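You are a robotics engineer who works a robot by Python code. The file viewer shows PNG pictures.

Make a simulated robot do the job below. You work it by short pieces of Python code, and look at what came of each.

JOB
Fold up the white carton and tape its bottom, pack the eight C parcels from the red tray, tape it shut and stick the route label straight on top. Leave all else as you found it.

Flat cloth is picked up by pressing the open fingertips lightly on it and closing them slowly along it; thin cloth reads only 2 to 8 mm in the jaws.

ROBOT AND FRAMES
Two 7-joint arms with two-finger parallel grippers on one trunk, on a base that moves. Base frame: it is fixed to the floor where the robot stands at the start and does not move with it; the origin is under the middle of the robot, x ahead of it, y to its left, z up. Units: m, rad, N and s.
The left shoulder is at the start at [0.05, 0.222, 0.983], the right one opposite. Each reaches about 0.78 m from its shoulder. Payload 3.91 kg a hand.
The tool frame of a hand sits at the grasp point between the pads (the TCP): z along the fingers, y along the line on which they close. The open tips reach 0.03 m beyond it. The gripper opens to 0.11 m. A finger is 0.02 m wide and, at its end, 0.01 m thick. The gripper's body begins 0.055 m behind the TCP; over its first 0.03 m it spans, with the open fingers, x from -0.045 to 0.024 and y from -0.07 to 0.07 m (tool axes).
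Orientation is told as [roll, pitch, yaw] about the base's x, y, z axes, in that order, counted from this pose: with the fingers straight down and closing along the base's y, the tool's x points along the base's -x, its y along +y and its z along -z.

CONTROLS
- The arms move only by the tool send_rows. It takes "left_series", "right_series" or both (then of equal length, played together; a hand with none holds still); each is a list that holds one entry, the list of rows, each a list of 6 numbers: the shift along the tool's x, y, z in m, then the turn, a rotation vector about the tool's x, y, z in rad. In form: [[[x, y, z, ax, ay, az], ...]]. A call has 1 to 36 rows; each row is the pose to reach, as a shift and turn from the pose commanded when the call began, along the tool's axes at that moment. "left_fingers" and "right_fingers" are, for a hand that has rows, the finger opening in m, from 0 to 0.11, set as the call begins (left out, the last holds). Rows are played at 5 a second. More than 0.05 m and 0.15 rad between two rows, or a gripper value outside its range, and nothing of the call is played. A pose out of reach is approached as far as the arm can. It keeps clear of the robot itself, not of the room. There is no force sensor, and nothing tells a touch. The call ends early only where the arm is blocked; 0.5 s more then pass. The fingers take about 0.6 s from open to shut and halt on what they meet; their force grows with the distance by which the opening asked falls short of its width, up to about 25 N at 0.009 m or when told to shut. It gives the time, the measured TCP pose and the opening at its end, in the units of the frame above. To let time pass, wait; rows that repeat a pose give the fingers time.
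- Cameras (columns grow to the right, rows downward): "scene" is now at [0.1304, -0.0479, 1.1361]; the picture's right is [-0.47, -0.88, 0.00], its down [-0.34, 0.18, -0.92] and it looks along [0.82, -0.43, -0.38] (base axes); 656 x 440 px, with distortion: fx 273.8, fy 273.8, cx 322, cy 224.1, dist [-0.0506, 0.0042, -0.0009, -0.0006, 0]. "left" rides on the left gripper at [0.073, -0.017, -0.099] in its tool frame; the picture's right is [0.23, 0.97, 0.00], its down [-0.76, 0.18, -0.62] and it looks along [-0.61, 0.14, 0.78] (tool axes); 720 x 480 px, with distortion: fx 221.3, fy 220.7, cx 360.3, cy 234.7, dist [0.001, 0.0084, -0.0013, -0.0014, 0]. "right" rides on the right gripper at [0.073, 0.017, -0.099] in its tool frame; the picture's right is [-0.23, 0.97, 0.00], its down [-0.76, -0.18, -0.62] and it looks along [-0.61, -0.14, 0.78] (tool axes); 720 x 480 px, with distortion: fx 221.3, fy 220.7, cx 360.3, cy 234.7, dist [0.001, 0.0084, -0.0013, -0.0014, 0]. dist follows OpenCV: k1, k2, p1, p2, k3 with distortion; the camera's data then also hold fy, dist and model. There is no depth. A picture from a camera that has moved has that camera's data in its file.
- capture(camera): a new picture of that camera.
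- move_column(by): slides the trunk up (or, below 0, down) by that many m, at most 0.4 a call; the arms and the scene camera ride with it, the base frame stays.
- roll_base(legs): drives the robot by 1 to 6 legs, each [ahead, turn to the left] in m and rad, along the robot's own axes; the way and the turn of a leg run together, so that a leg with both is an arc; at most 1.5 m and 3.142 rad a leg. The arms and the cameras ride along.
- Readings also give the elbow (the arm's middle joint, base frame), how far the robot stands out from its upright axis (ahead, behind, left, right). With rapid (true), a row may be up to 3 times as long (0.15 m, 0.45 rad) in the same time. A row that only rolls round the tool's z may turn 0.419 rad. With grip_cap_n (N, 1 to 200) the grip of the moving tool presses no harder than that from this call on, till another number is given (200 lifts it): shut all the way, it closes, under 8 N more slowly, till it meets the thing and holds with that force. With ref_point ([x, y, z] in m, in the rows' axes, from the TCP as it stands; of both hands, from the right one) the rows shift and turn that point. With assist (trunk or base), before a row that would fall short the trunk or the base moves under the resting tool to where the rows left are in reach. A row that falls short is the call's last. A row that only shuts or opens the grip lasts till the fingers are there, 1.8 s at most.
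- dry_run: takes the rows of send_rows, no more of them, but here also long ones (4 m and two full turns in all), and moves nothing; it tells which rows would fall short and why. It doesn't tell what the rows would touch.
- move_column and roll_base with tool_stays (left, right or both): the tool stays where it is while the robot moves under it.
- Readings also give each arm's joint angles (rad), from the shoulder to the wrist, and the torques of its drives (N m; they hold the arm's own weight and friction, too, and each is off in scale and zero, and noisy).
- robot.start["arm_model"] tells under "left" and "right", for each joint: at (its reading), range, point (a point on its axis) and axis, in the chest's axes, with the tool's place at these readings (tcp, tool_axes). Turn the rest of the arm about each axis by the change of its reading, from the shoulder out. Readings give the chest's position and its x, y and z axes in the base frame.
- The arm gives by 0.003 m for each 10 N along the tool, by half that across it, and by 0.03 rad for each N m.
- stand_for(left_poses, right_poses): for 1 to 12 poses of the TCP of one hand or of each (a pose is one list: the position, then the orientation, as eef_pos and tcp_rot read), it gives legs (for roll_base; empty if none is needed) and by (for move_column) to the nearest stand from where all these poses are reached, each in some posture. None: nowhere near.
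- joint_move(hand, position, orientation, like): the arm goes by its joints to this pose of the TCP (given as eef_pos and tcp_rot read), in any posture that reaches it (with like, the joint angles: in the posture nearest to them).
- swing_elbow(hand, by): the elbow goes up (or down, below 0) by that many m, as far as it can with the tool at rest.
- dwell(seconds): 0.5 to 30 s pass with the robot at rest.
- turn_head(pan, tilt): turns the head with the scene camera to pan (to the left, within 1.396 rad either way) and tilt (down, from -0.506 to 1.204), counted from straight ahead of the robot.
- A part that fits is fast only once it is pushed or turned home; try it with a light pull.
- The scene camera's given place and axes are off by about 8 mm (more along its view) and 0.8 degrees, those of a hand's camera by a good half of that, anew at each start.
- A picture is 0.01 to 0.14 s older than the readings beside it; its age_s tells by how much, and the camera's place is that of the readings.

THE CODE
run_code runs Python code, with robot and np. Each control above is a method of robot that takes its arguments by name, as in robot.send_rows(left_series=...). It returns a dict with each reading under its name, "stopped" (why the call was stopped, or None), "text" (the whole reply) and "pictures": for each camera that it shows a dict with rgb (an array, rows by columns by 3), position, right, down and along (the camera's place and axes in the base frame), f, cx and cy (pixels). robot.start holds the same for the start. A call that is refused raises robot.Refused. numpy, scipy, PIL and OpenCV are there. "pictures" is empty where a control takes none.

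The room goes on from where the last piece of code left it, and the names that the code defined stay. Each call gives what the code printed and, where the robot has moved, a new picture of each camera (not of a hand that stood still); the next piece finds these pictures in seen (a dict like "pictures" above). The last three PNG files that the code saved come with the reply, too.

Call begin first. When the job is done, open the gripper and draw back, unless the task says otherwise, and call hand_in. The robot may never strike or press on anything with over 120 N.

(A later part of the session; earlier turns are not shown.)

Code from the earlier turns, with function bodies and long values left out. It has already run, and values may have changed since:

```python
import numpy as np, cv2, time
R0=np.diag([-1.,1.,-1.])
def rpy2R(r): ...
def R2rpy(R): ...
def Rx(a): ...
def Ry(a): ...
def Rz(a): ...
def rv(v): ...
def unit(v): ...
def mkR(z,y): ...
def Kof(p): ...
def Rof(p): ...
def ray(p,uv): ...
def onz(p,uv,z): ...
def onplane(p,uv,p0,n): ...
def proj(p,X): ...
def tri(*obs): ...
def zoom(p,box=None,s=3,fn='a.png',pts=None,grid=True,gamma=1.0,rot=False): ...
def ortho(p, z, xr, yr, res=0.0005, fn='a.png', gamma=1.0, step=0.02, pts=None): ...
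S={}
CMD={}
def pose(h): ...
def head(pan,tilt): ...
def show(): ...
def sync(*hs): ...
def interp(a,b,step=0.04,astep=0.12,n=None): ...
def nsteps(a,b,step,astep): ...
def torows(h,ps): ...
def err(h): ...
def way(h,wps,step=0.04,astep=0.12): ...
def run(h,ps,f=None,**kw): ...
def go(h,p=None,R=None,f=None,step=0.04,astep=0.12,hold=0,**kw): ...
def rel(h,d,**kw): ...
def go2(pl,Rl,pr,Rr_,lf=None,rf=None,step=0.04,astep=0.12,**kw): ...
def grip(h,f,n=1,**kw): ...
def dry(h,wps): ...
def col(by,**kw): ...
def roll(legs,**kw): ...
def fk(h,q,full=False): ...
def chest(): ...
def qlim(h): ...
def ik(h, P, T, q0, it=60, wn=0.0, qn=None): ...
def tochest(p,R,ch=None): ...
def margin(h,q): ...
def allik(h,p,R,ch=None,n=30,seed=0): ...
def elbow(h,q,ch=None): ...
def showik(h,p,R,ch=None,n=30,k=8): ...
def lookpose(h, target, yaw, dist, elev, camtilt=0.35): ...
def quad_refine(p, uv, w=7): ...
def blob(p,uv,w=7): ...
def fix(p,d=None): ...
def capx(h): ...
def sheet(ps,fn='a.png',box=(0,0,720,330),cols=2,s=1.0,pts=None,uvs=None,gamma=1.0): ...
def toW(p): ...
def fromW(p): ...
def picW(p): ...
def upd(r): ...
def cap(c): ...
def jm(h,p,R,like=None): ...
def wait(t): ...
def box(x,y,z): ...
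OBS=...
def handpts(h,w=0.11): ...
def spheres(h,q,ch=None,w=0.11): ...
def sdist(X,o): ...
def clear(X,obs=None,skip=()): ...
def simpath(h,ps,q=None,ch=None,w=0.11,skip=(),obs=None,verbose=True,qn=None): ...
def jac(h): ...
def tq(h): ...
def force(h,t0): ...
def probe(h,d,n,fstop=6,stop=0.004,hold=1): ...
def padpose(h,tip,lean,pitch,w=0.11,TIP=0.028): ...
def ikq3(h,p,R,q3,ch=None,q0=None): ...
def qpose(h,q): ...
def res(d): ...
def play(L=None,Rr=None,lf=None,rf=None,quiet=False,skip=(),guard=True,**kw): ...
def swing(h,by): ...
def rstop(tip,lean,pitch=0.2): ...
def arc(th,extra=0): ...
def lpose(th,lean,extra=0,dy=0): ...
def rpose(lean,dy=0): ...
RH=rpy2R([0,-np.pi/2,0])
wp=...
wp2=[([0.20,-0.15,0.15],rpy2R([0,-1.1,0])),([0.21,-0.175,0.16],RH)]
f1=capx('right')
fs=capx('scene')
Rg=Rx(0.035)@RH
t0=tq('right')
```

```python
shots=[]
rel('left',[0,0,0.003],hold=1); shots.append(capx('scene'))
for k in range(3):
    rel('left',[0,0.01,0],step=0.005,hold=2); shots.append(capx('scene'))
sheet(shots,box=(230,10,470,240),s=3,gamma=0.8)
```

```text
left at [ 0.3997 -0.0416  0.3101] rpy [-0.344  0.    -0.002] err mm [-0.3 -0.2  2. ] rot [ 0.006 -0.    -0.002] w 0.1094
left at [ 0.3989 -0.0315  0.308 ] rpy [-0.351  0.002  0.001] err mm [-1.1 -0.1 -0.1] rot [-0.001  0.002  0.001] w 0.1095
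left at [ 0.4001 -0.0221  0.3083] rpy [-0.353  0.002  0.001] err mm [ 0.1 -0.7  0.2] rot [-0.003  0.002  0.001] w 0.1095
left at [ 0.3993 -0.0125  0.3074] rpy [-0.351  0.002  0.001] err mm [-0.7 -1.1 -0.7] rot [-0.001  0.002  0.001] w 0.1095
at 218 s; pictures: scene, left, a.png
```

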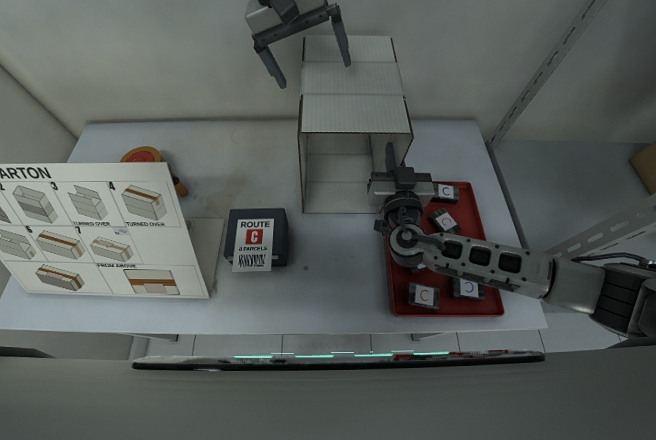

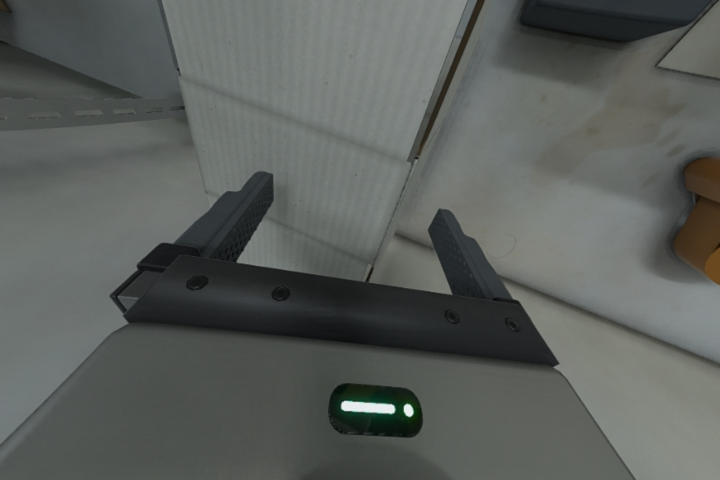

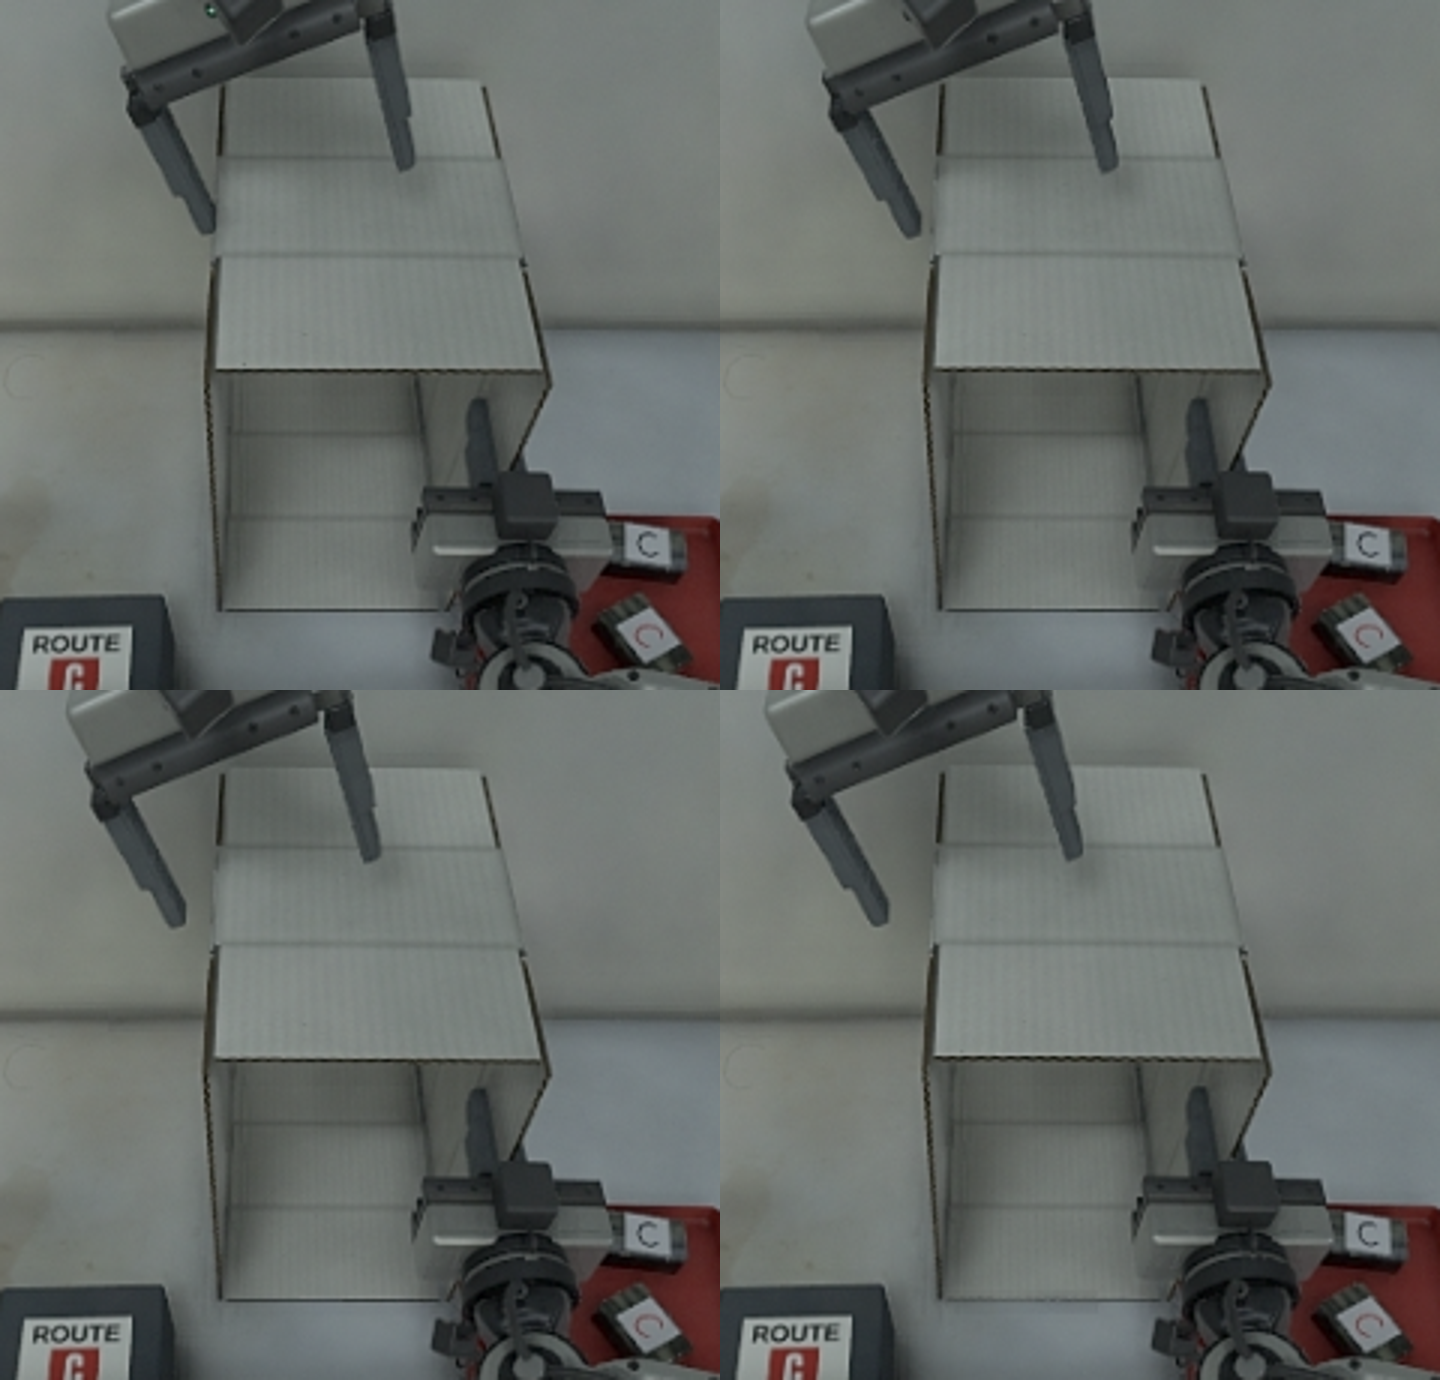

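```python
OBS['carton']=box((0.27,0.56),(-0.178,0.01),(0,0.26))
wp=[([0.36,0.03,0.34],rpy2R([-0.2,0,0])),([0.22,0.03,0.32],rpy2R([0,-0.2,0])),([0.19,0.02,0.22],rpy2R([0,-0.8,0])),([0.22,0.005,0.16],Rg)]
q0=None
qs,_,_,w_=simpath('left',way('left',wp),w=0.05,skip=('table',))
for q in qs[::3]: print(np.round(q,2),np.round(elbow('left',q),2),clear(spheres('left',q,w=0.05),skip=('table',)))
q0,e=ikq3('left',*CMD['left'],-1.3); print(q0,elbow('left',q0))
qs,_,_,w_=simpath('left',way('left',wp),q=q0,w=0.05,skip=('table',))
for q in qs[::3]: print(np.round(q,2),np.round(elbow('left',q),2),clear(spheres('left',q,w=0.05),skip=('table',)))
```

```text
left n 18 ikerr 0.014 margin 0.00 clear (0.014, 'carton', 16) q [ 1.01  0.17 -2.3   1.78 -0.57 -1.99  2.13]
[ 1.88  0.27 -2.07  1.19  2.23 -1.14  0.72] [0.17 0.25 0.57] (0.033, 'carton')
[ 2.15  0.36 -2.21  1.75  2.03 -0.99  1.12] [0.13 0.28 0.63] (0.043, 'carton')
[ 2.35  0.18 -2.36  2.17  1.62 -0.76  1.78] [0.11 0.23 0.69] (0.042, 'carton')
[ 2.18 -0.12 -2.46  2.33  0.83 -1.03  2.69] [0.14 0.14 0.64] (0.049, 'carton')
[ 1.83 -0.26 -2.56  2.24  0.57 -1.58  2.87] [0.17 0.1  0.54] (0.043, 'carton')
[ 1.41 -0.1  -2.57  2.    0.13 -2.01  2.6 ] [0.18 0.15 0.42] (0.028, 'carton')
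[ 1.5005  0.2522 -1.4373  1.043   1.704  -1.3908  0.7655] [0.1816 0.2419 0.47  ]
left n 18 ikerr 0.000 margin 0.00 clear (0.02, 'carton', 17) q [ 1.03  0.15 -2.32  1.78 -0.54 -2.01  2.15]
[ 1.55  0.33 -1.46  1.19  1.69 -1.45  0.85] [0.18 0.26 0.48] (0.033, 'carton')
[ 1.62  0.51 -1.54  1.75  1.56 -1.49  1.24] [0.16 0.31 0.5 ] (0.043, 'carton')
[ 1.64  0.51 -1.67  2.17  1.27 -1.52  1.67] [0.16 0.32 0.5 ] (0.042, 'carton')
[ 1.51  0.39 -1.95  2.33  0.64 -1.62  2.04] [0.17 0.28 0.46] (0.049, 'carton')
[ 1.39  0.23 -2.21  2.24  0.17 -1.83  2.24] [0.18 0.24 0.42] (0.043, 'carton')
[ 1.27  0.08 -2.41  2.   -0.12 -2.01  2.34] [0.17 0.2  0.39] (0.028, 'carton')
at 218 s; pictures: none, as the robot has not moved
```

```python
go('left',*wp[0]); go('left',[0.20,0.03,0.32],rpy2R([0,-0.45,0]))
show()
for q3 in(-1.3,-1.0):
    q0,e=ikq3('left',*CMD['left'],q3); print(np.round(q0,2),elbow('left',q0))
    qs,_,_,w_=simpath('left',way('left',wp[2:]),q=q0,w=0.05,skip=('table','carton'))
```

```text
left at [0.3592 0.0293 0.3401] rpy [-0.199 -0.002  0.   ] err mm [-0.8 -0.7  0.1] rot [ 0.001 -0.002  0.   ] w 0.1095
left at [0.2003 0.0309 0.3205] rpy [ 0.001 -0.448 -0.001] err mm [0.3 0.9 0.5] rot [ 0.001  0.002 -0.001] w 0.1095
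left [0.2003 0.0309 0.3205] [ 0.001 -0.448 -0.001] w 0.1095 q [2.307, 0.276, -2.222, 2.295, 1.401, -0.965, 1.977] elb [0.115  0.2522 0.6749]
right [ 0.3126 -0.1784  0.1613] [ 1.506 -1.542 -1.511] w 0.0032 q [0.443, 0.635, -1.34, 1.73, -1.101, -1.171, 1.936] elb [ 0.0037 -0.4197  0.2641]
base [-0.1635 -0.0385  0.003 ] chest [-0.1608 -0.0354  0.4889] travel [-0.483, 0.0] t 220.4
[ 1.67  0.51 -1.66  2.29  1.18 -1.58  1.79] [0.1568 0.315  0.5146]
left n 10 ikerr 0.000 margin 0.00 clear (0.029, 'disp', 9) q [ 1.02  0.15 -2.32  1.77 -0.55 -2.    2.15]
[ 1.45  0.51 -1.45  2.29  1.08 -1.76  1.71] [0.1567 0.3143 0.4593]
left n 10 ikerr 0.000 margin 0.00 clear (0.029, 'disp', 9) q [ 1.03  0.15 -2.33  1.77 -0.53 -2.01  2.16]
at 220 s; pictures: scene, left
```

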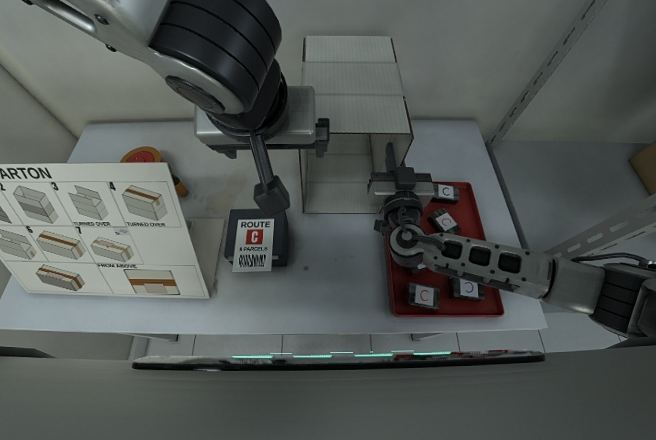

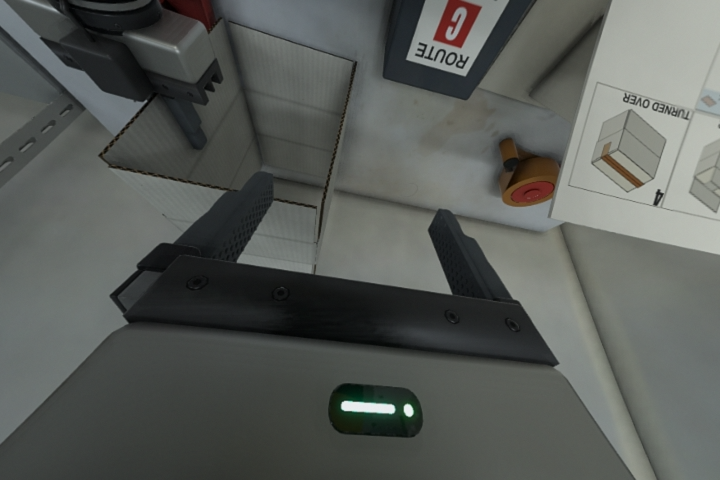

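```python
swing('left',-0.17)
go('left',*wp[2],f=0.05)
swing('left',0.27-S['left_elbow'][2])
go('left',[0.21,0.005,0.16],Rg); wait(0.5); show()
f2=capx('left')
print(onplane(f2,[(360,100)],[0.27,0,0],[1,0,0]))
```

```text
left q [1.642, 0.51, -1.627, 2.293, 1.169, -1.611, 1.785] elb [0.1572 0.3161 0.5094] (0.063, 'carton')
left at [0.1897 0.0206 0.2193] rpy [-0.001 -0.799  0.003] err mm [-0.3  0.6 -0.7] rot [-0.001  0.001  0.002] w 0.0502
left q [0.654, 0.442, -1.375, 2.32, -0.058, -1.859, 1.375] elb [0.0603 0.2975 0.2719] (0.055, 'carton')
left at [0.2078 0.0051 0.1597] rpy [ 1.469 -1.533 -1.473] err mm [-2.2  0.1 -0.3] rot [ 0.003  0.004 -0.004] w 0.0502
left [0.2079 0.0054 0.1598] [ 1.419 -1.531 -1.425] w 0.0502 q [0.581, 0.38, -1.81, 1.796, -1.042, -1.677, 1.784] elb [0.0412 0.2796 0.2492]
right [ 0.3125 -0.1785  0.1613] [ 1.528 -1.538 -1.532] w 0.0032 q [0.443, 0.635, -1.34, 1.728, -1.103, -1.171, 1.939] elb [ 0.0037 -0.4197  0.2641]
base [-0.1635 -0.0386  0.003 ] chest [-0.161  -0.0356  0.4894] travel [-0.483, 0.0] t 227.2
[ 0.27   -0.0022  0.1065]
at 227 s; pictures: scene, left
```

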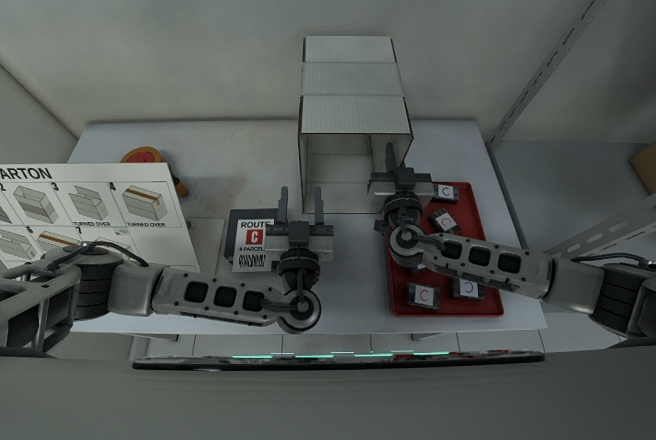

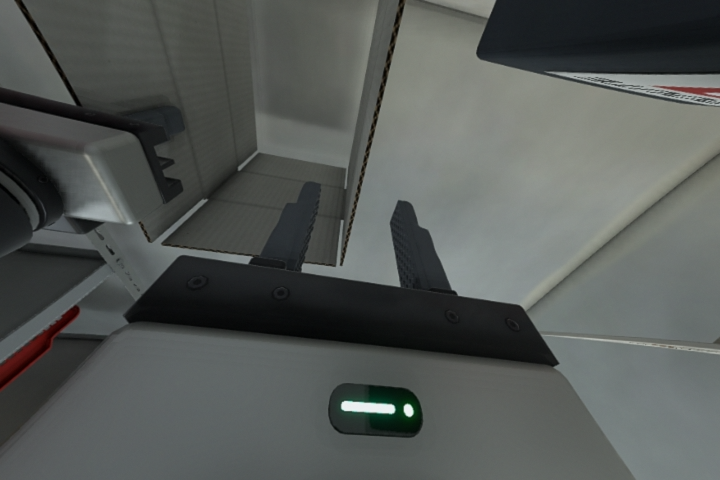

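```python
print(onplane(f2,[(402,0),(372,140),(342,265)],[0.272,0,0],[1,0,0]))
del OBS['carton']
go('left',[0.314,0.0055,0.16],Rg,step=0.02,hold=1)
grip('left',0.0,n=5)
M0=(CMD['left'][0]+CMD['right'][0])/2
def both(M,Q,roll=0.0,half=0.091):
    R=Q@Rx(roll)@RH
    return (np.array(M)+Q@np.array([0,half,0]),R),(np.array(M)+Q@np.array([0,-half,0]),R)
def bothpath(keys,n_per):
    L=[];Rr=[]
    for a,b,n in zip(keys[:-1],keys[1:],n_per):
        for k in range(1,n+1):
            v=np.array(a)+(np.array(b)-np.array(a))*k/n
            l,r=both(v[:3],Ry(v[3]),v[4]); L.append(l); Rr.append(r)
    return L,Rr
keys=[[*M0,0,0.035],[0.313,-0.075,0.20,0,0],[0.30,-0.068,0.30,0.35,0],[0.29,-0.068,0.32,0.9,0],[0.29,-0.068,0.30,np.pi/2,0],[0.29,-0.068,0.255,np.pi/2,0]]
Lp,Rp=bothpath(keys,[4,8,8,10,4])
for h,ps in(('left',Lp),('right',Rp)):
    qs,_,_,_=simpath(h,ps,w=0,skip=('table',))
    for q in qs[::4]: print(np.round(q,2),np.round(elbow(h,q),2),clear(spheres(h,q,w=0.0),skip=('table',)))
print(robot.dry_run(left_series=[torows('left',Lp)],right_series=[torows('right',Rp)])['text'])
```

```text
[[0.272  0.0114 0.059 ]
 [0.272  0.0108 0.1296]
 [0.272  0.0067 0.2619]]
left at [0.3139 0.0038 0.1612] rpy [ 1.551 -1.535 -1.552] err mm [-0.1 -1.7  1.2] rot [ 0.001  0.001 -0.001] w 0.0502
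left at [0.3133 0.0048 0.1602] rpy [ 1.554 -1.537 -1.548] err mm [-0.7 -0.7  0.2] rot [-0.001  0.001  0.006] w 0.0032
left n 34 ikerr 0.000 margin 0.00 clear (0.028, 'disp', 0) q [ 1.06  0.29 -1.04  1.61  1.07 -1.92  1.08]
[ 0.73  0.36 -1.7   1.61 -0.88 -1.45  1.87] [0.08 0.27 0.27] (0.028, 'disp')
[ 0.78  0.44 -1.65  1.81 -0.78 -1.47  1.76] [0.08 0.29 0.29] (0.049, 'disp')
[ 0.85  0.48 -1.53  2.05 -0.48 -1.54  1.54] [0.09 0.31 0.31] (0.084, 'card')
[ 0.93  0.48 -1.37  2.17 -0.12 -1.66  1.38] [0.11 0.31 0.33] (0.083, 'card')
[ 0.98  0.43 -1.2   2.16  0.26 -1.78  1.28] [0.12 0.3  0.34] (0.078, 'card')
[ 1.02  0.37 -1.05  2.06  0.58 -1.9   1.21] [0.14 0.28 0.35] (0.075, 'card')
[ 1.04  0.31 -0.96  1.89  0.81 -1.98  1.14] [0.14 0.26 0.35] (0.073, 'card')
[ 1.11  0.28 -0.97  1.67  1.06 -2.01  1.12] [0.15 0.25 0.37] (0.081, 'card')
[ 1.08  0.29 -1.02  1.61  1.08 -1.94  1.09] [0.15 0.26 0.36] (0.076, 'card')
right n 34 ikerr 0.000 margin 0.00 clear (0.029, 'tray', 0) q [ 1.02  0.48 -0.98  1.71  1.11 -1.91  1.  ]
[ 0.45  0.64 -1.34  1.76 -1.08 -1.17  1.9 ] [ 0.   -0.42  0.26] (0.029, 'tray')
[ 0.49  0.67 -1.3   1.93 -0.93 -1.21  1.69] [ 0.01 -0.43  0.27] (0.074, 'tray')
[ 0.57  0.7  -1.22  2.16 -0.54 -1.32  1.41] [ 0.03 -0.43  0.29] (0.07, 'shelf')
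[ 0.69  0.67 -1.11  2.29 -0.15 -1.51  1.22] [ 0.05 -0.43  0.31] (0.058, 'shelf')
[ 0.8   0.61 -0.98  2.28  0.26 -1.71  1.11] [ 0.08 -0.42  0.32] (0.06, 'shelf')
[ 0.88  0.54 -0.86  2.17  0.59 -1.88  1.05] [ 0.1  -0.4   0.33] (0.074, 'shelf')
[ 0.93  0.46 -0.8   1.99  0.81 -2.    1.01] [ 0.12 -0.38  0.34] (0.093, 'shelf')
[ 1.07  0.47 -0.9   1.78  1.11 -2.01  1.04] [ 0.13 -0.38  0.37] (0.092, 'shelf')
[ 1.04  0.48 -0.97  1.71  1.13 -1.94  1.01] [ 0.13 -0.38  0.36] (0.09, 'shelf')
every row is in reach
at 230 s; pictures: scene, left
```

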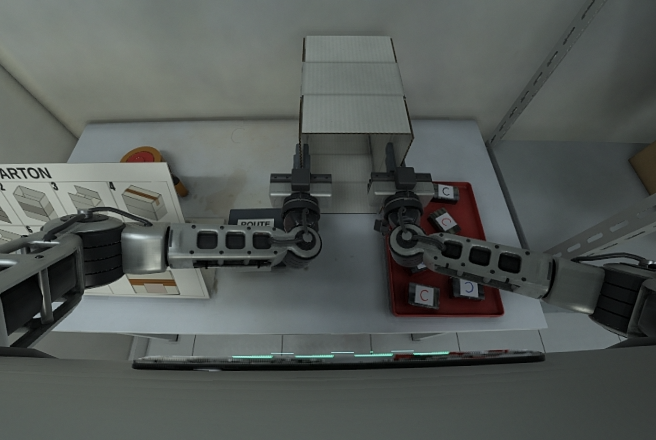

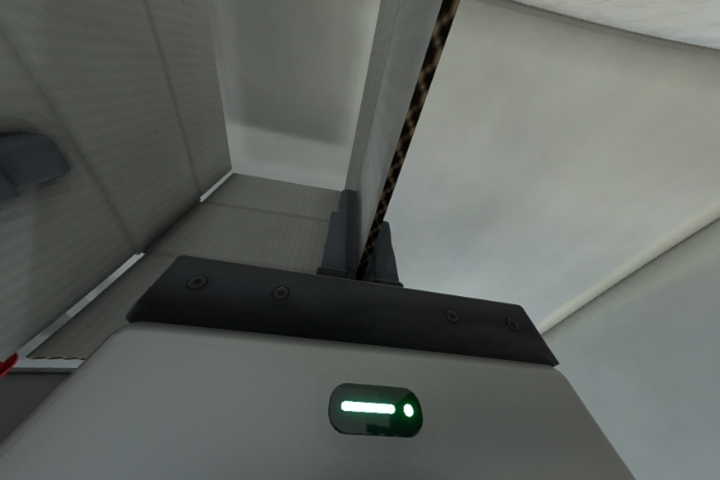

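```python
play(Lp[:4],Rp[:4]); s1=capx('scene')
play(Lp[4:20],Rp[4:20]); show()
swing('left',0.06); swing('right',0.06)
sheet([s1,capx('scene')],box=(200,0,500,330),s=2.4,gamma=0.8)
```

```text
left at [0.3137 0.0152 0.1994] rpy [ 0.427 -1.567 -0.421] err mm [ 0.7 -0.8 -0.6] rot [0.002 0.003 0.006] w 0.0032
right at [ 0.3146 -0.1692  0.2001] rpy [ 0.232 -1.566 -0.236] err mm [ 1.6 -3.2  0.1] rot [ 0.001  0.005 -0.004] w 0.0032
left at [0.2906 0.0228 0.3207] rpy [-0.003 -0.673  0.002] err mm [ 0.6 -0.2  0.7] rot [-0.002 -0.002  0.   ] w 0.0032
right at [ 0.2907 -0.1622  0.3196] rpy [ 0.004 -0.673 -0.002] err mm [ 0.7 -3.2 -0.4] rot [ 0.003 -0.002  0.   ] w 0.0032
left [0.2906 0.0228 0.3207] [-0.003 -0.673  0.002] w 0.0032 q [1.007, 0.379, -1.072, 2.098, 0.499, -1.887, 1.216] elb [0.1364 0.2845 0.3454]
right [ 0.2907 -0.1622  0.3196] [ 0.004 -0.673 -0.002] w 0.0032 q [0.883, 0.576, -0.897, 2.213, 0.539, -1.834, 1.082] elb [ 0.0992 -0.4046  0.3332]
base [-0.1635 -0.0386  0.003 ] chest [-0.1603 -0.0359  0.4885] travel [-0.483, 0.0] t 235.4
left q [1.236, 0.464, -1.307, 2.096, 0.674, -1.754, 1.417] elb [0.1524 0.305  0.4057] (0.112, 'card')
right q [0.888, 0.583, -0.909, 2.213, 0.545, -1.826, 1.093] elb [ 0.1001 -0.4081  0.3388] (0.063, 'shelf')
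at 238 s; pictures: scene, right, left, a.png
```

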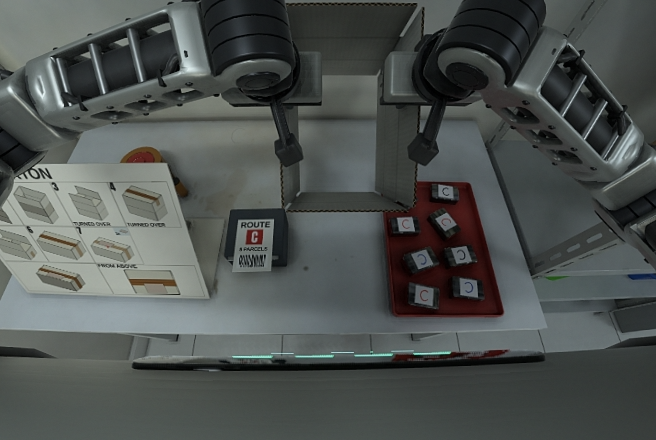

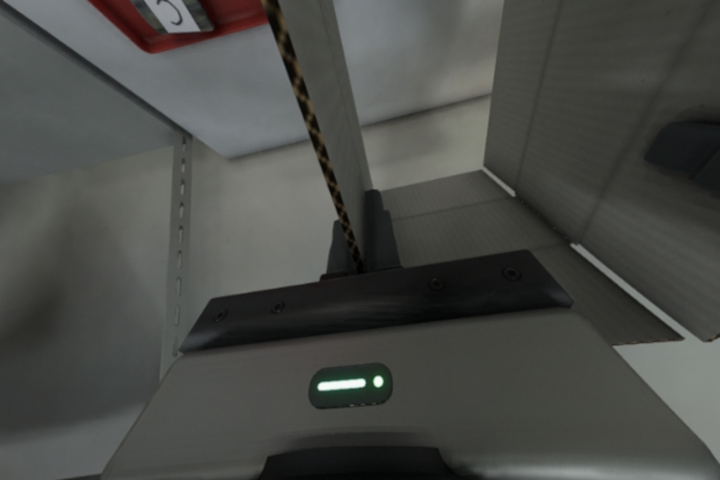

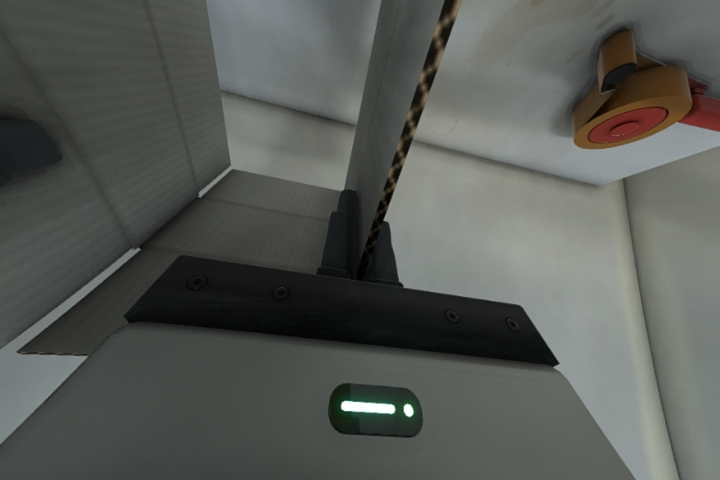

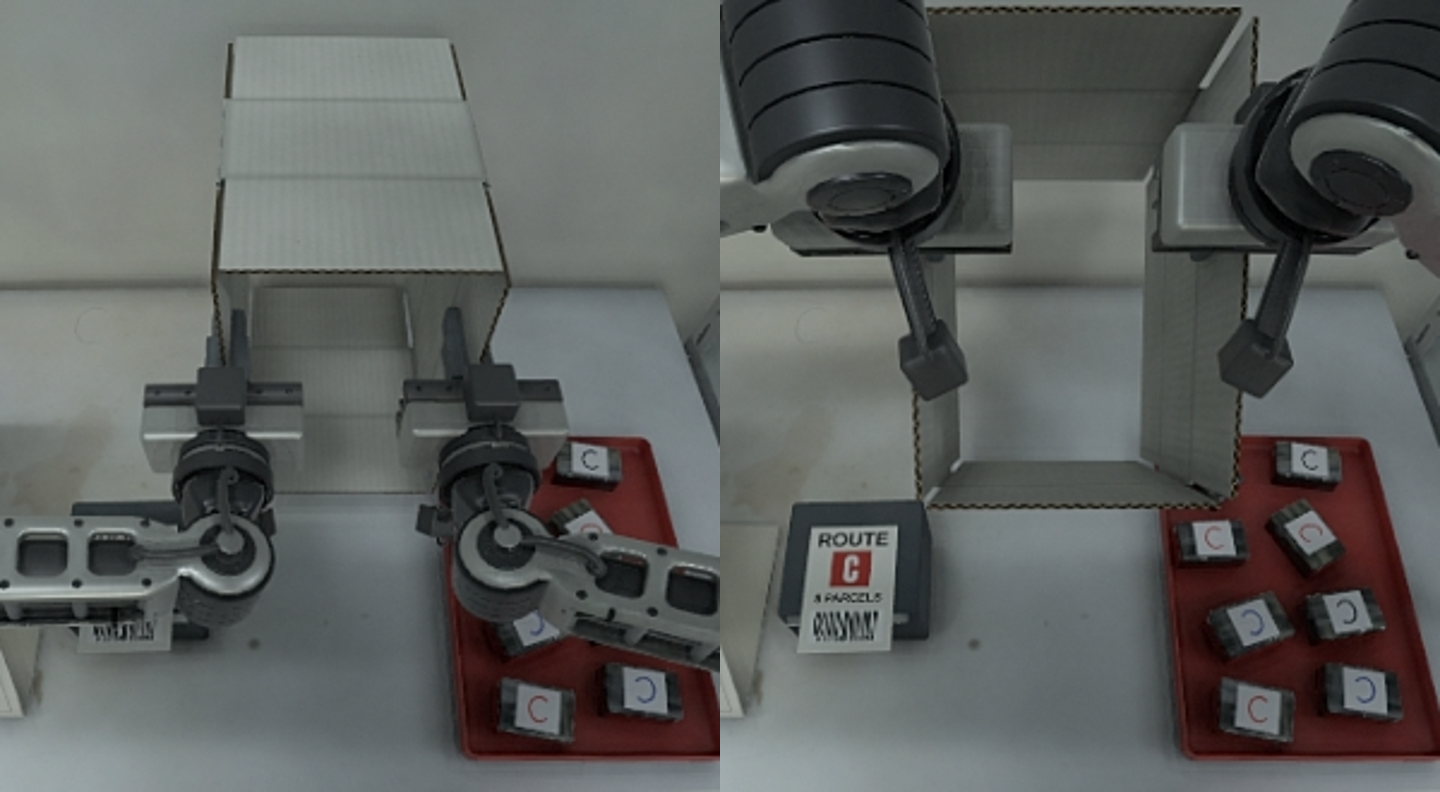

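```python
CMD['right']=(CMD['right'][0]+np.array([0.0008,-0.0022,0]),CMD['right'][1])
keys=[[0.29,-0.068,0.32,0.9,0],[0.30,-0.068,0.32,1.25,0],[0.31,-0.068,0.31,np.pi/2,0]]
Lp,Rp=bothpath(keys,[5,5])
print(robot.dry_run(left_series=[torows('left',Lp)],right_series=[torows('right',Rp)])['text'])
play(Lp,Rp); show(); s1=capx('scene'); zoom(s1,(200,0,500,330),3,'a.png',gamma=0.8)
```

```text
every row is in reach
left at [0.3113 0.0242 0.3098] rpy [ 0.002 -0.003  0.004] err mm [ 1.3  1.2 -0.2] rot [ 0.002 -0.003  0.004] w 0.0032
right at [ 0.3101 -0.1583  0.3121] rpy [ 0.001 -0.003  0.003] err mm [0.1 0.7 2.1] rot [ 0.001 -0.003  0.003] w 0.0032
left [0.3113 0.0242 0.3098] [ 0.002 -0.003  0.004] w 0.0032 q [1.384, 0.346, -1.278, 1.525, 1.377, -1.789, 1.133] elb [0.1735 0.2693 0.4405]
right [ 0.3101 -0.1583  0.3121] [ 0.001 -0.003  0.003] w 0.0032 q [1.222, 0.485, -1.049, 1.635, 1.262, -1.925, 1.012] elb [ 0.1546 -0.3801  0.4056]
base [-0.1635 -0.0386  0.003 ] chest [-0.1597 -0.0351  0.491 ] travel [-0.483, -0.001] t 240.0
at 240 s; pictures: scene, right, left, a.png
```

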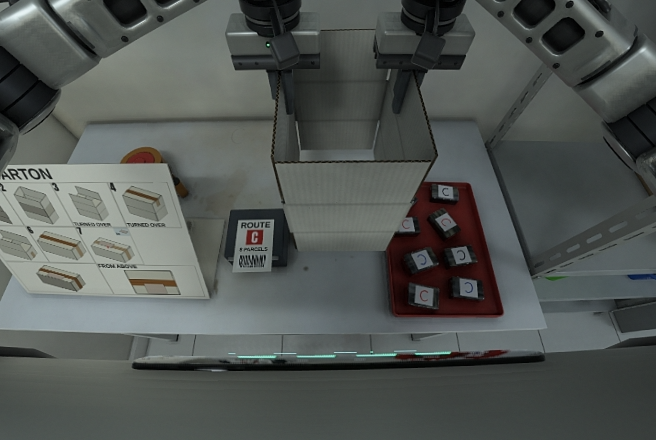

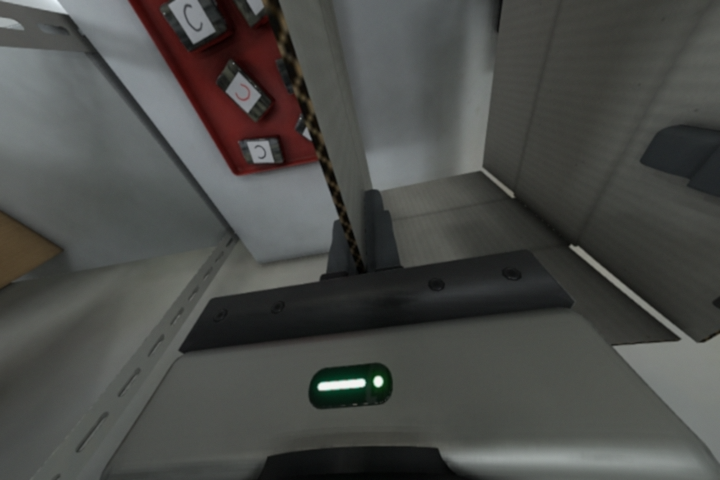

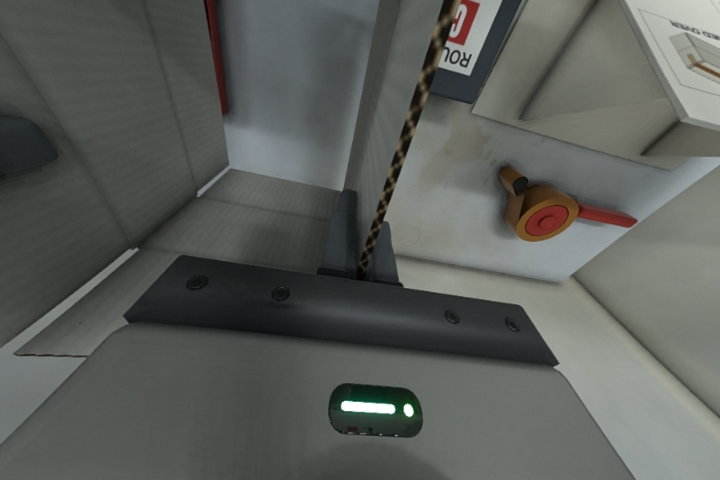

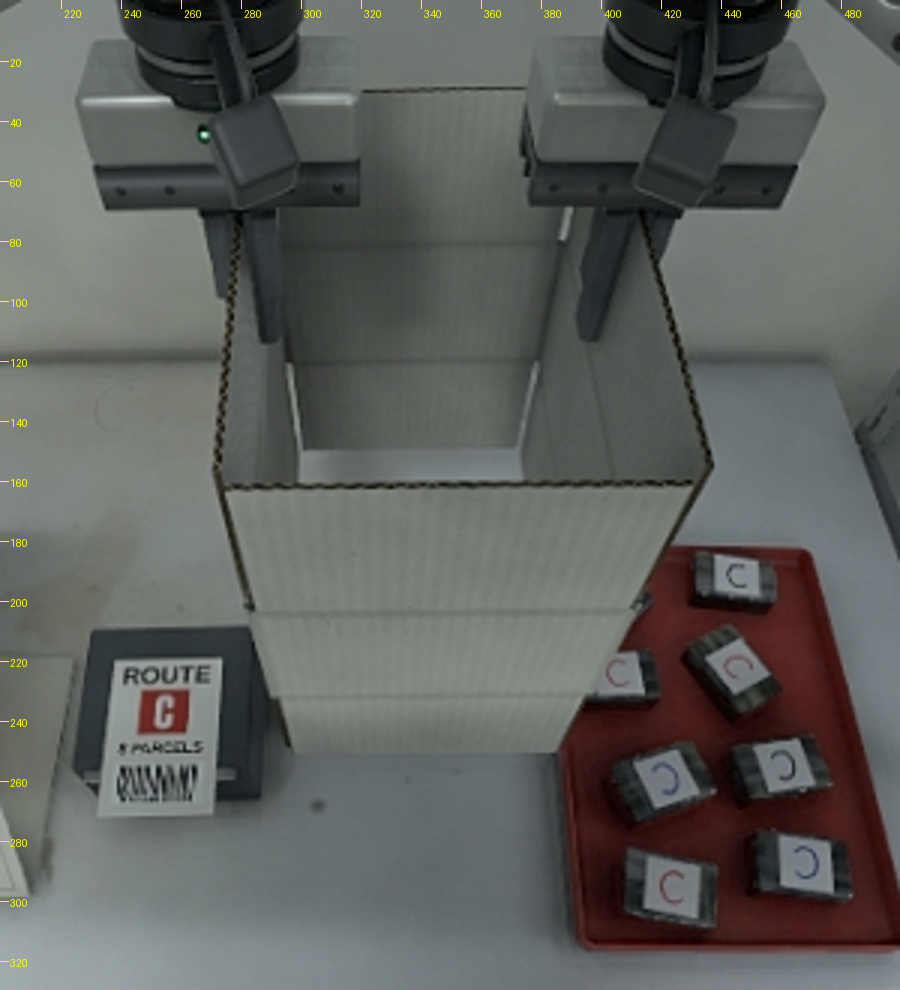

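```python
Q=Ry(np.pi/2)
def goboth(M,Q=Q,roll=0,**kw):
    l,r=both(M,Q,roll); return go2(*l,*r,**kw)
goboth([0.30,-0.068,0.26],step=0.02)
tl,tr=tq('left'),tq('right')
for z in (0.256,0.252,0.249,0.247,0.245,0.243):
    goboth([0.30,-0.068,z],quiet=True); wait(0.5)
    Fl,Fr=force('left',tl),force('right',tr); print(z,pose('left')[0][2],pose('right')[0][2],np.round(Fl,1),np.round(Fr,1))
    if Fl[2]+Fr[2]>3: break
s0=capx('scene')
play([CMD['left']]*4,[CMD['right']]*4,0.03,0.03); wait(1.5); s1=capx('scene')
sheet([s0,s1],box=(230,40,470,300),s=3.2,gamma=0.8)
```

```text
left at [0.2998 0.0238 0.2604] rpy [ 0.    -0.005  0.004] err mm [-0.2  0.8  0.4] rot [ 0.    -0.005  0.004] w 0.0032
right at [ 0.3011 -0.1598  0.2614] rpy [-0.001 -0.005  0.003] err mm [ 1.1 -0.8  1.4] rot [-0.001 -0.005  0.003] w 0.0032
0.256 0.2561 0.2577 [ 0.5 -1.  -1.7] [-0.8 -0.6  0.6]
0.252 0.252 0.2527 [ 0.6 -0.6 -1.3] [-0.8 -0.1  0.2]
0.249 0.2494 0.2505 [ 0.9 -0.8 -1.5] [-1.1 -0.3  0.2]
0.247 0.2477 0.2478 [ 0.8 -0.7 -1.4] [-1.1 -1.1  1. ]
0.245 0.2447 0.2463 [ 0.6 -1.  -1.4] [-1.  -0.1 -0. ]
0.243 0.2437 0.2437 [ 0.9 -1.  -2.2] [-0.5 -0.7  0.8]
left at [0.2992 0.0226 0.2424] rpy [0.004 0.005 0.004] err mm [-0.8 -0.4 -0.6] rot [0.004 0.005 0.004] w 0.03
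right at [ 0.299  -0.1576  0.2428] rpy [0.002 0.005 0.002] err mm [-1.   1.4 -0.2] rot [0.002 0.005 0.002] w 0.0301
at 251 s; pictures: scene, right, left, a.png
```

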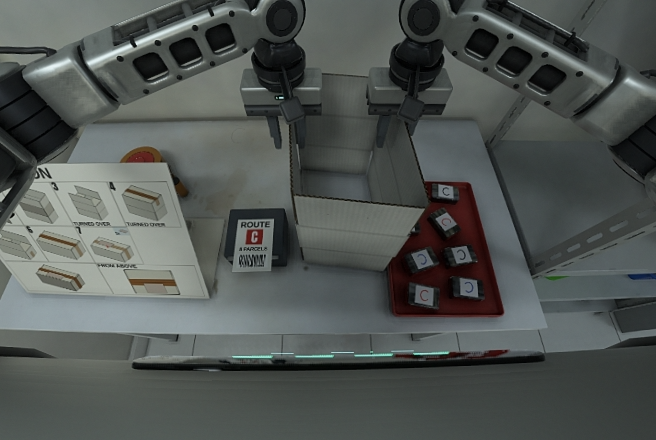

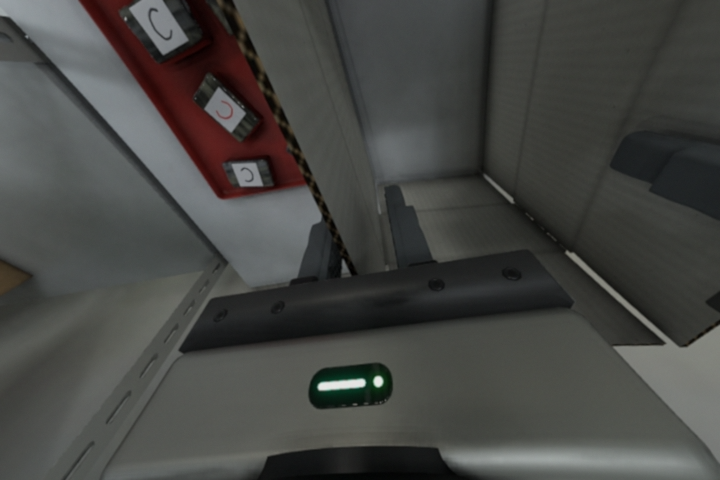

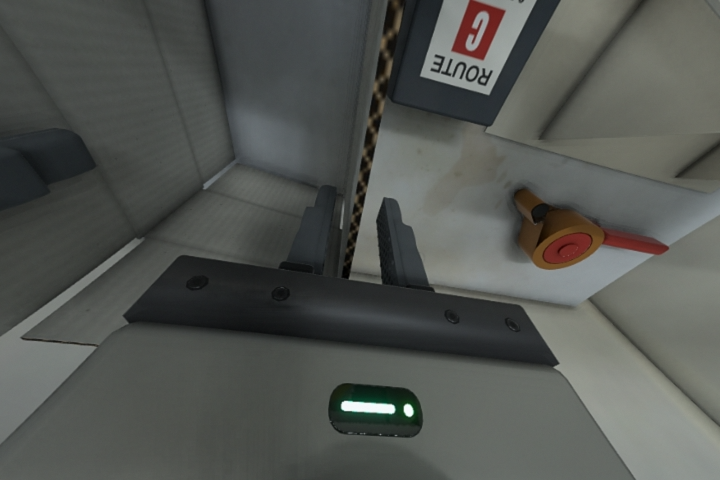

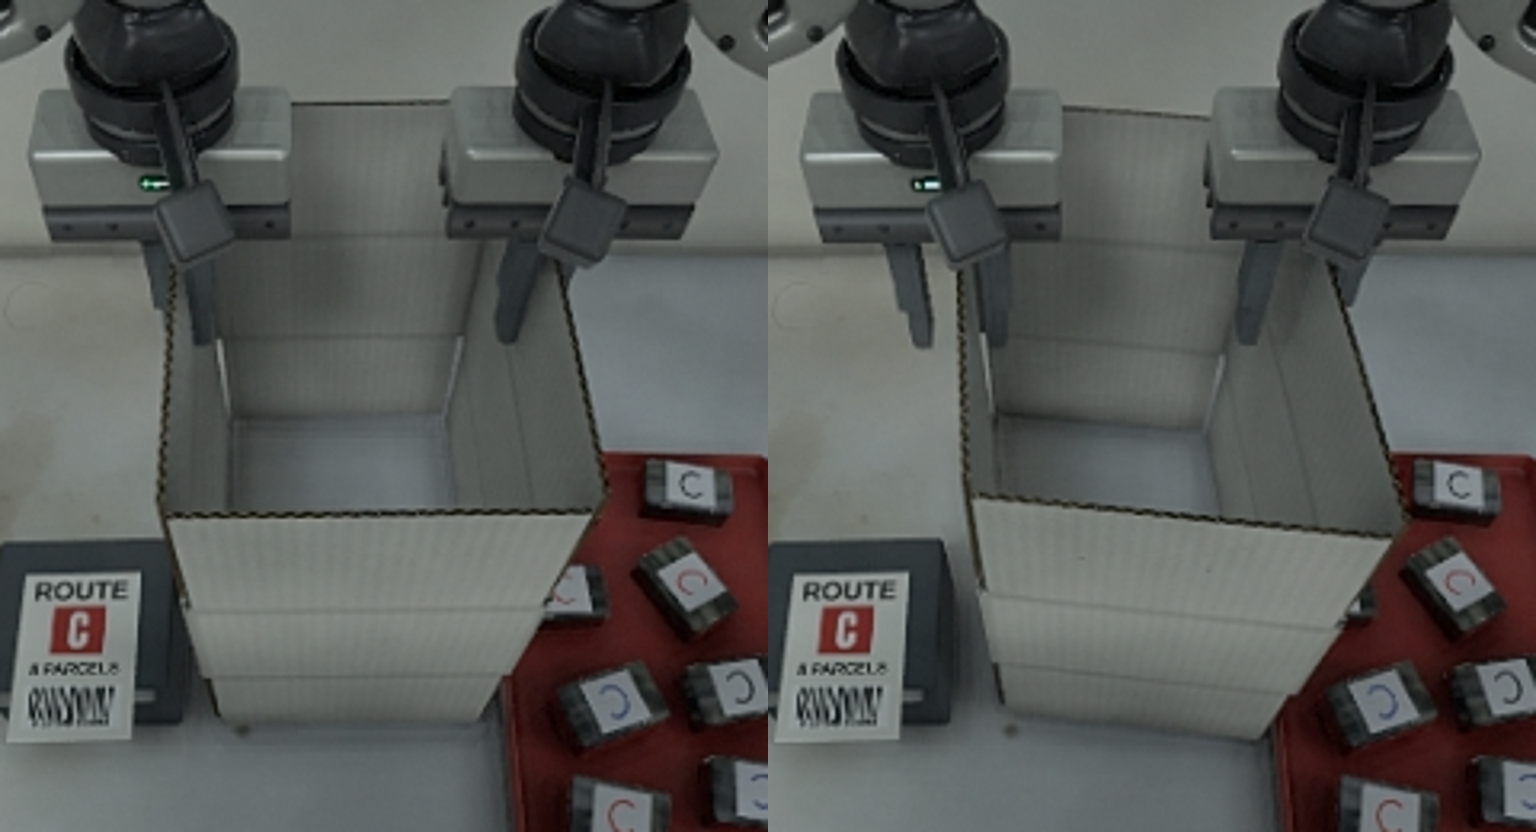

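```python
def tube_state(p,z=0.285):
    pass
ortho(s1,0.285,(0.1,0.44),(-0.22,0.1),res=0.0004,fn='b.png',step=0.02)
play([CMD['left']]*5,[CMD['right']]*5,0.0,0.0)
def shear(M,a,half=0.091):
    M=np.array(M); d=np.array([-np.sin(a),np.cos(a),0])*half
    return (M+d,R0.copy()),(M-d,R0.copy())
def goshear(M,a,**kw):
    l,r=shear(M,a); return go2(*l,*r,**kw)
goshear([0.30,-0.066,0.262],0,step=0.01)
s0=capx('scene')
for a in (0.1,0.2,0.3): goshear([0.30,-0.066,0.262],a,step=0.005,quiet=True)
s1=capx('scene'); wait(1.0)
for a in (0.2,0.1,0.0): goshear([0.30,-0.066,0.262],a,step=0.005,quiet=True)
s2=capx('scene')
sheet([s0,s1,s2],box=(230,40,470,300),s=2.4,cols=3,gamma=0.8)
```

```text
left at [0.2995 0.0231 0.2425] rpy [0.008 0.002 0.005] err mm [-0.5  0.1 -0.5] rot [0.008 0.002 0.005] w 0.0028
right at [ 0.2989 -0.1581  0.2442] rpy [-0.002  0.003  0.003] err mm [-1.1  0.9  1.2] rot [-0.002  0.003  0.003] w 0.0033
left at [0.2993 0.0252 0.2617] rpy [0.008 0.002 0.005] err mm [-0.7  0.2 -0.3] rot [0.008 0.002 0.005] w 0.0028
right at [ 0.2991 -0.1563  0.2619] rpy [-0.002  0.003  0.005] err mm [-0.9  0.7 -0.1] rot [-0.002  0.003  0.005] w 0.0033
at 259 s; pictures: scene, right, left, b.png, a.png
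```

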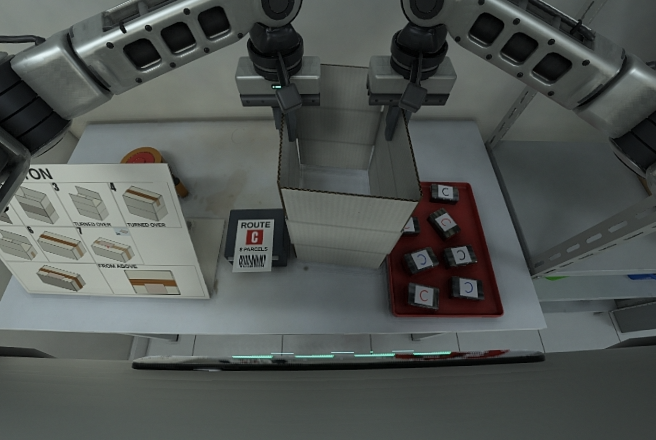

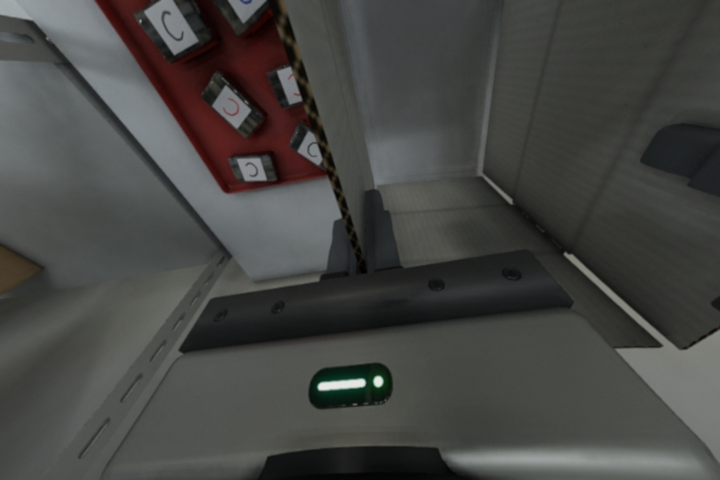

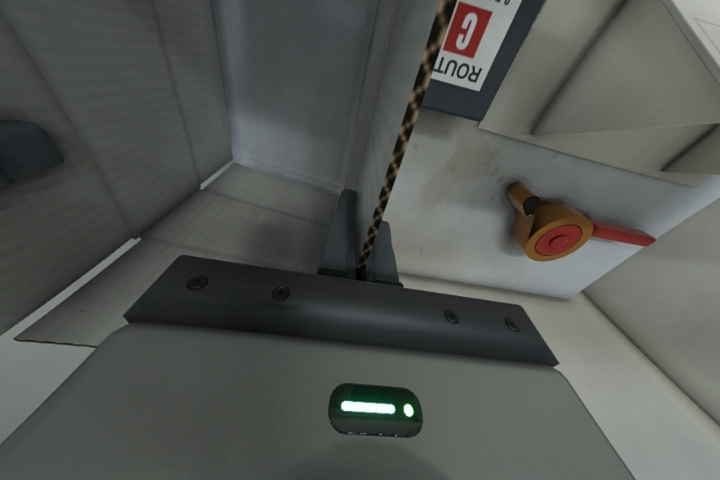

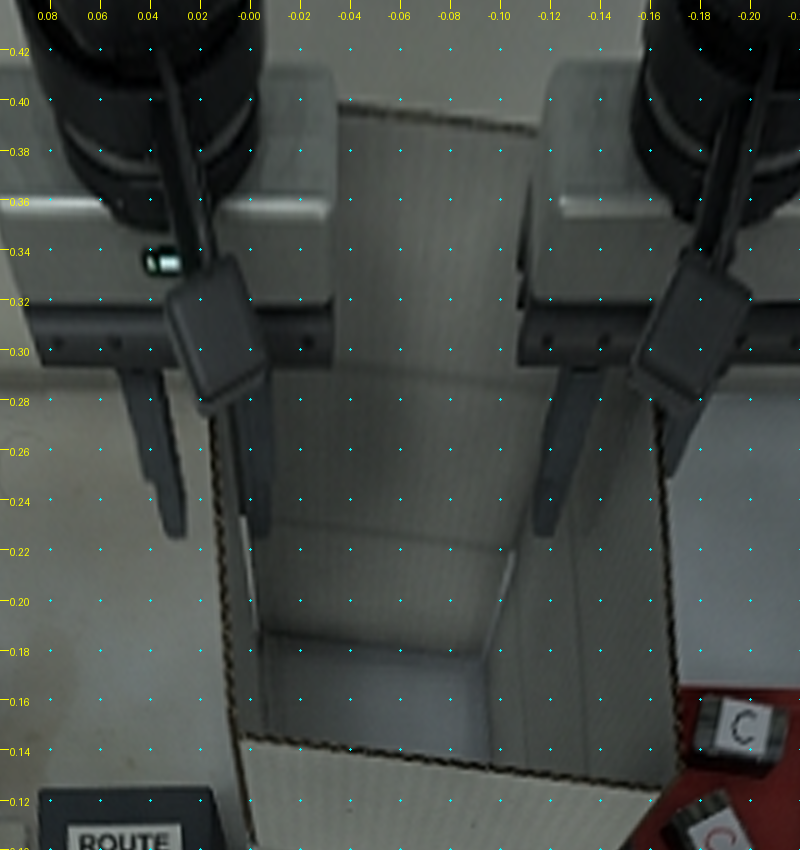

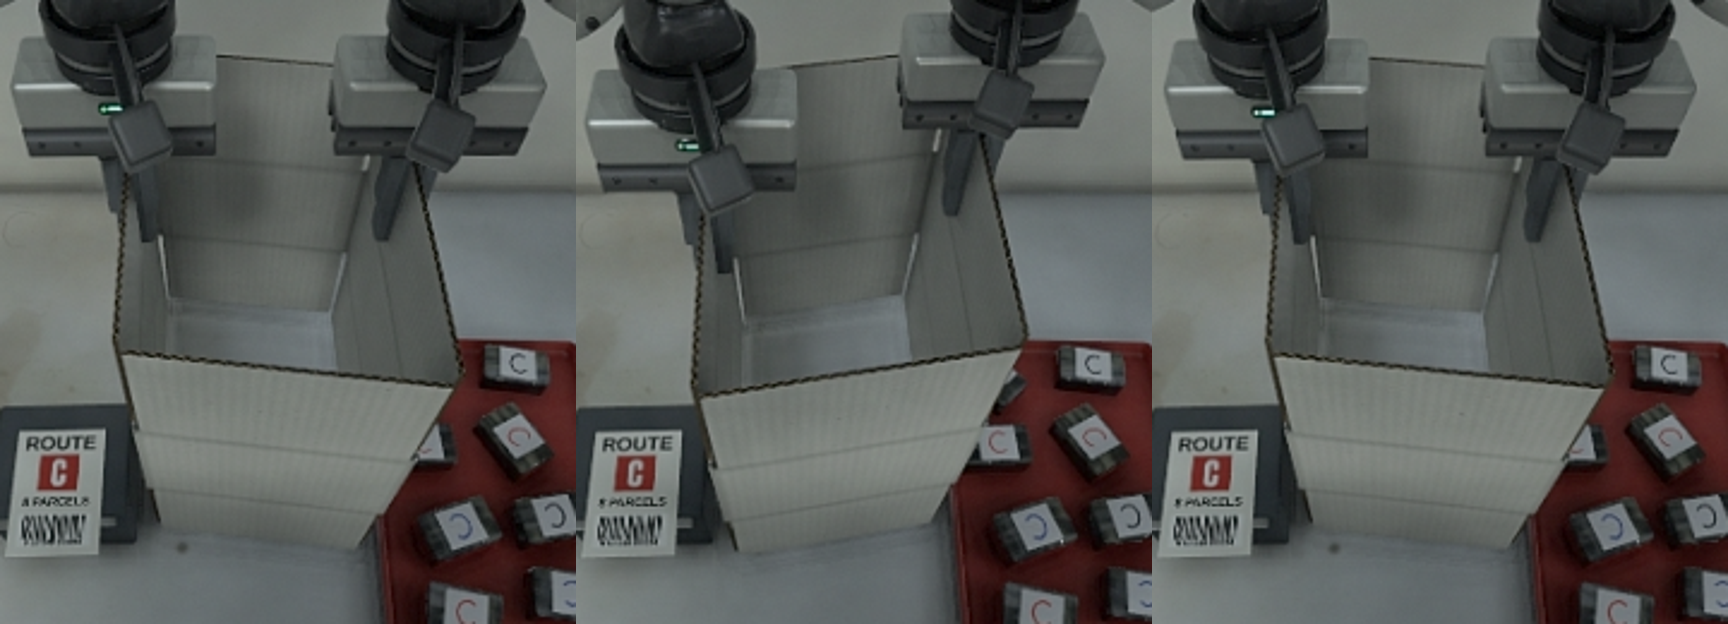

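```python
def shear(M,a,off=0.115,W=0.182):
    M=np.array(M); d=np.array([-np.sin(a)-np.sin(off),np.cos(a),0])*W/2
    return (M+d,R0.copy()),(M-d,R0.copy())
for a in (0,0.1,0.2,0.26): goshear([0.30,-0.066,0.262],a,step=0.005,quiet=True)
wait(1.0)
for a in (0.15,0.05,0.0): goshear([0.30,-0.066,0.262],a,step=0.005,quiet=True)
goshear([0.30,-0.066,0.2425],0,step=0.005)
s0=capx('scene')
play([CMD['left']]*4,[CMD['right']]*4,0.03,0.03); wait(1.5); s1=capx('scene')
sheet([s0,s1],box=(230,40,470,300),s=3.2,gamma=0.8)
ortho(s1,0.285,(0.1,0.44),(-0.22,0.1),res=0.0004,fn='b.png',step=0.02);
```

```text
left at [0.2905 0.025  0.2424] rpy [0.006 0.004 0.005] err mm [ 0.9  0.  -0.1] rot [0.006 0.004 0.005] w 0.0028
right at [ 0.3112 -0.1574  0.2436] rpy [-0.004  0.004  0.002] err mm [ 0.8 -0.4  1.1] rot [-0.004  0.004  0.002] w 0.0033
left at [0.2887 0.0257 0.2418] rpy [-0.002  0.004  0.004] err mm [-0.9  0.7 -0.7] rot [-0.002  0.004  0.004] w 0.0301
right at [ 0.311  -0.156   0.2422] rpy [0.    0.002 0.002] err mm [ 0.6  1.  -0.3] rot [-0.     0.002  0.002] w 0.03
at 270 s; pictures: scene, right, left, a.png, b.png
```

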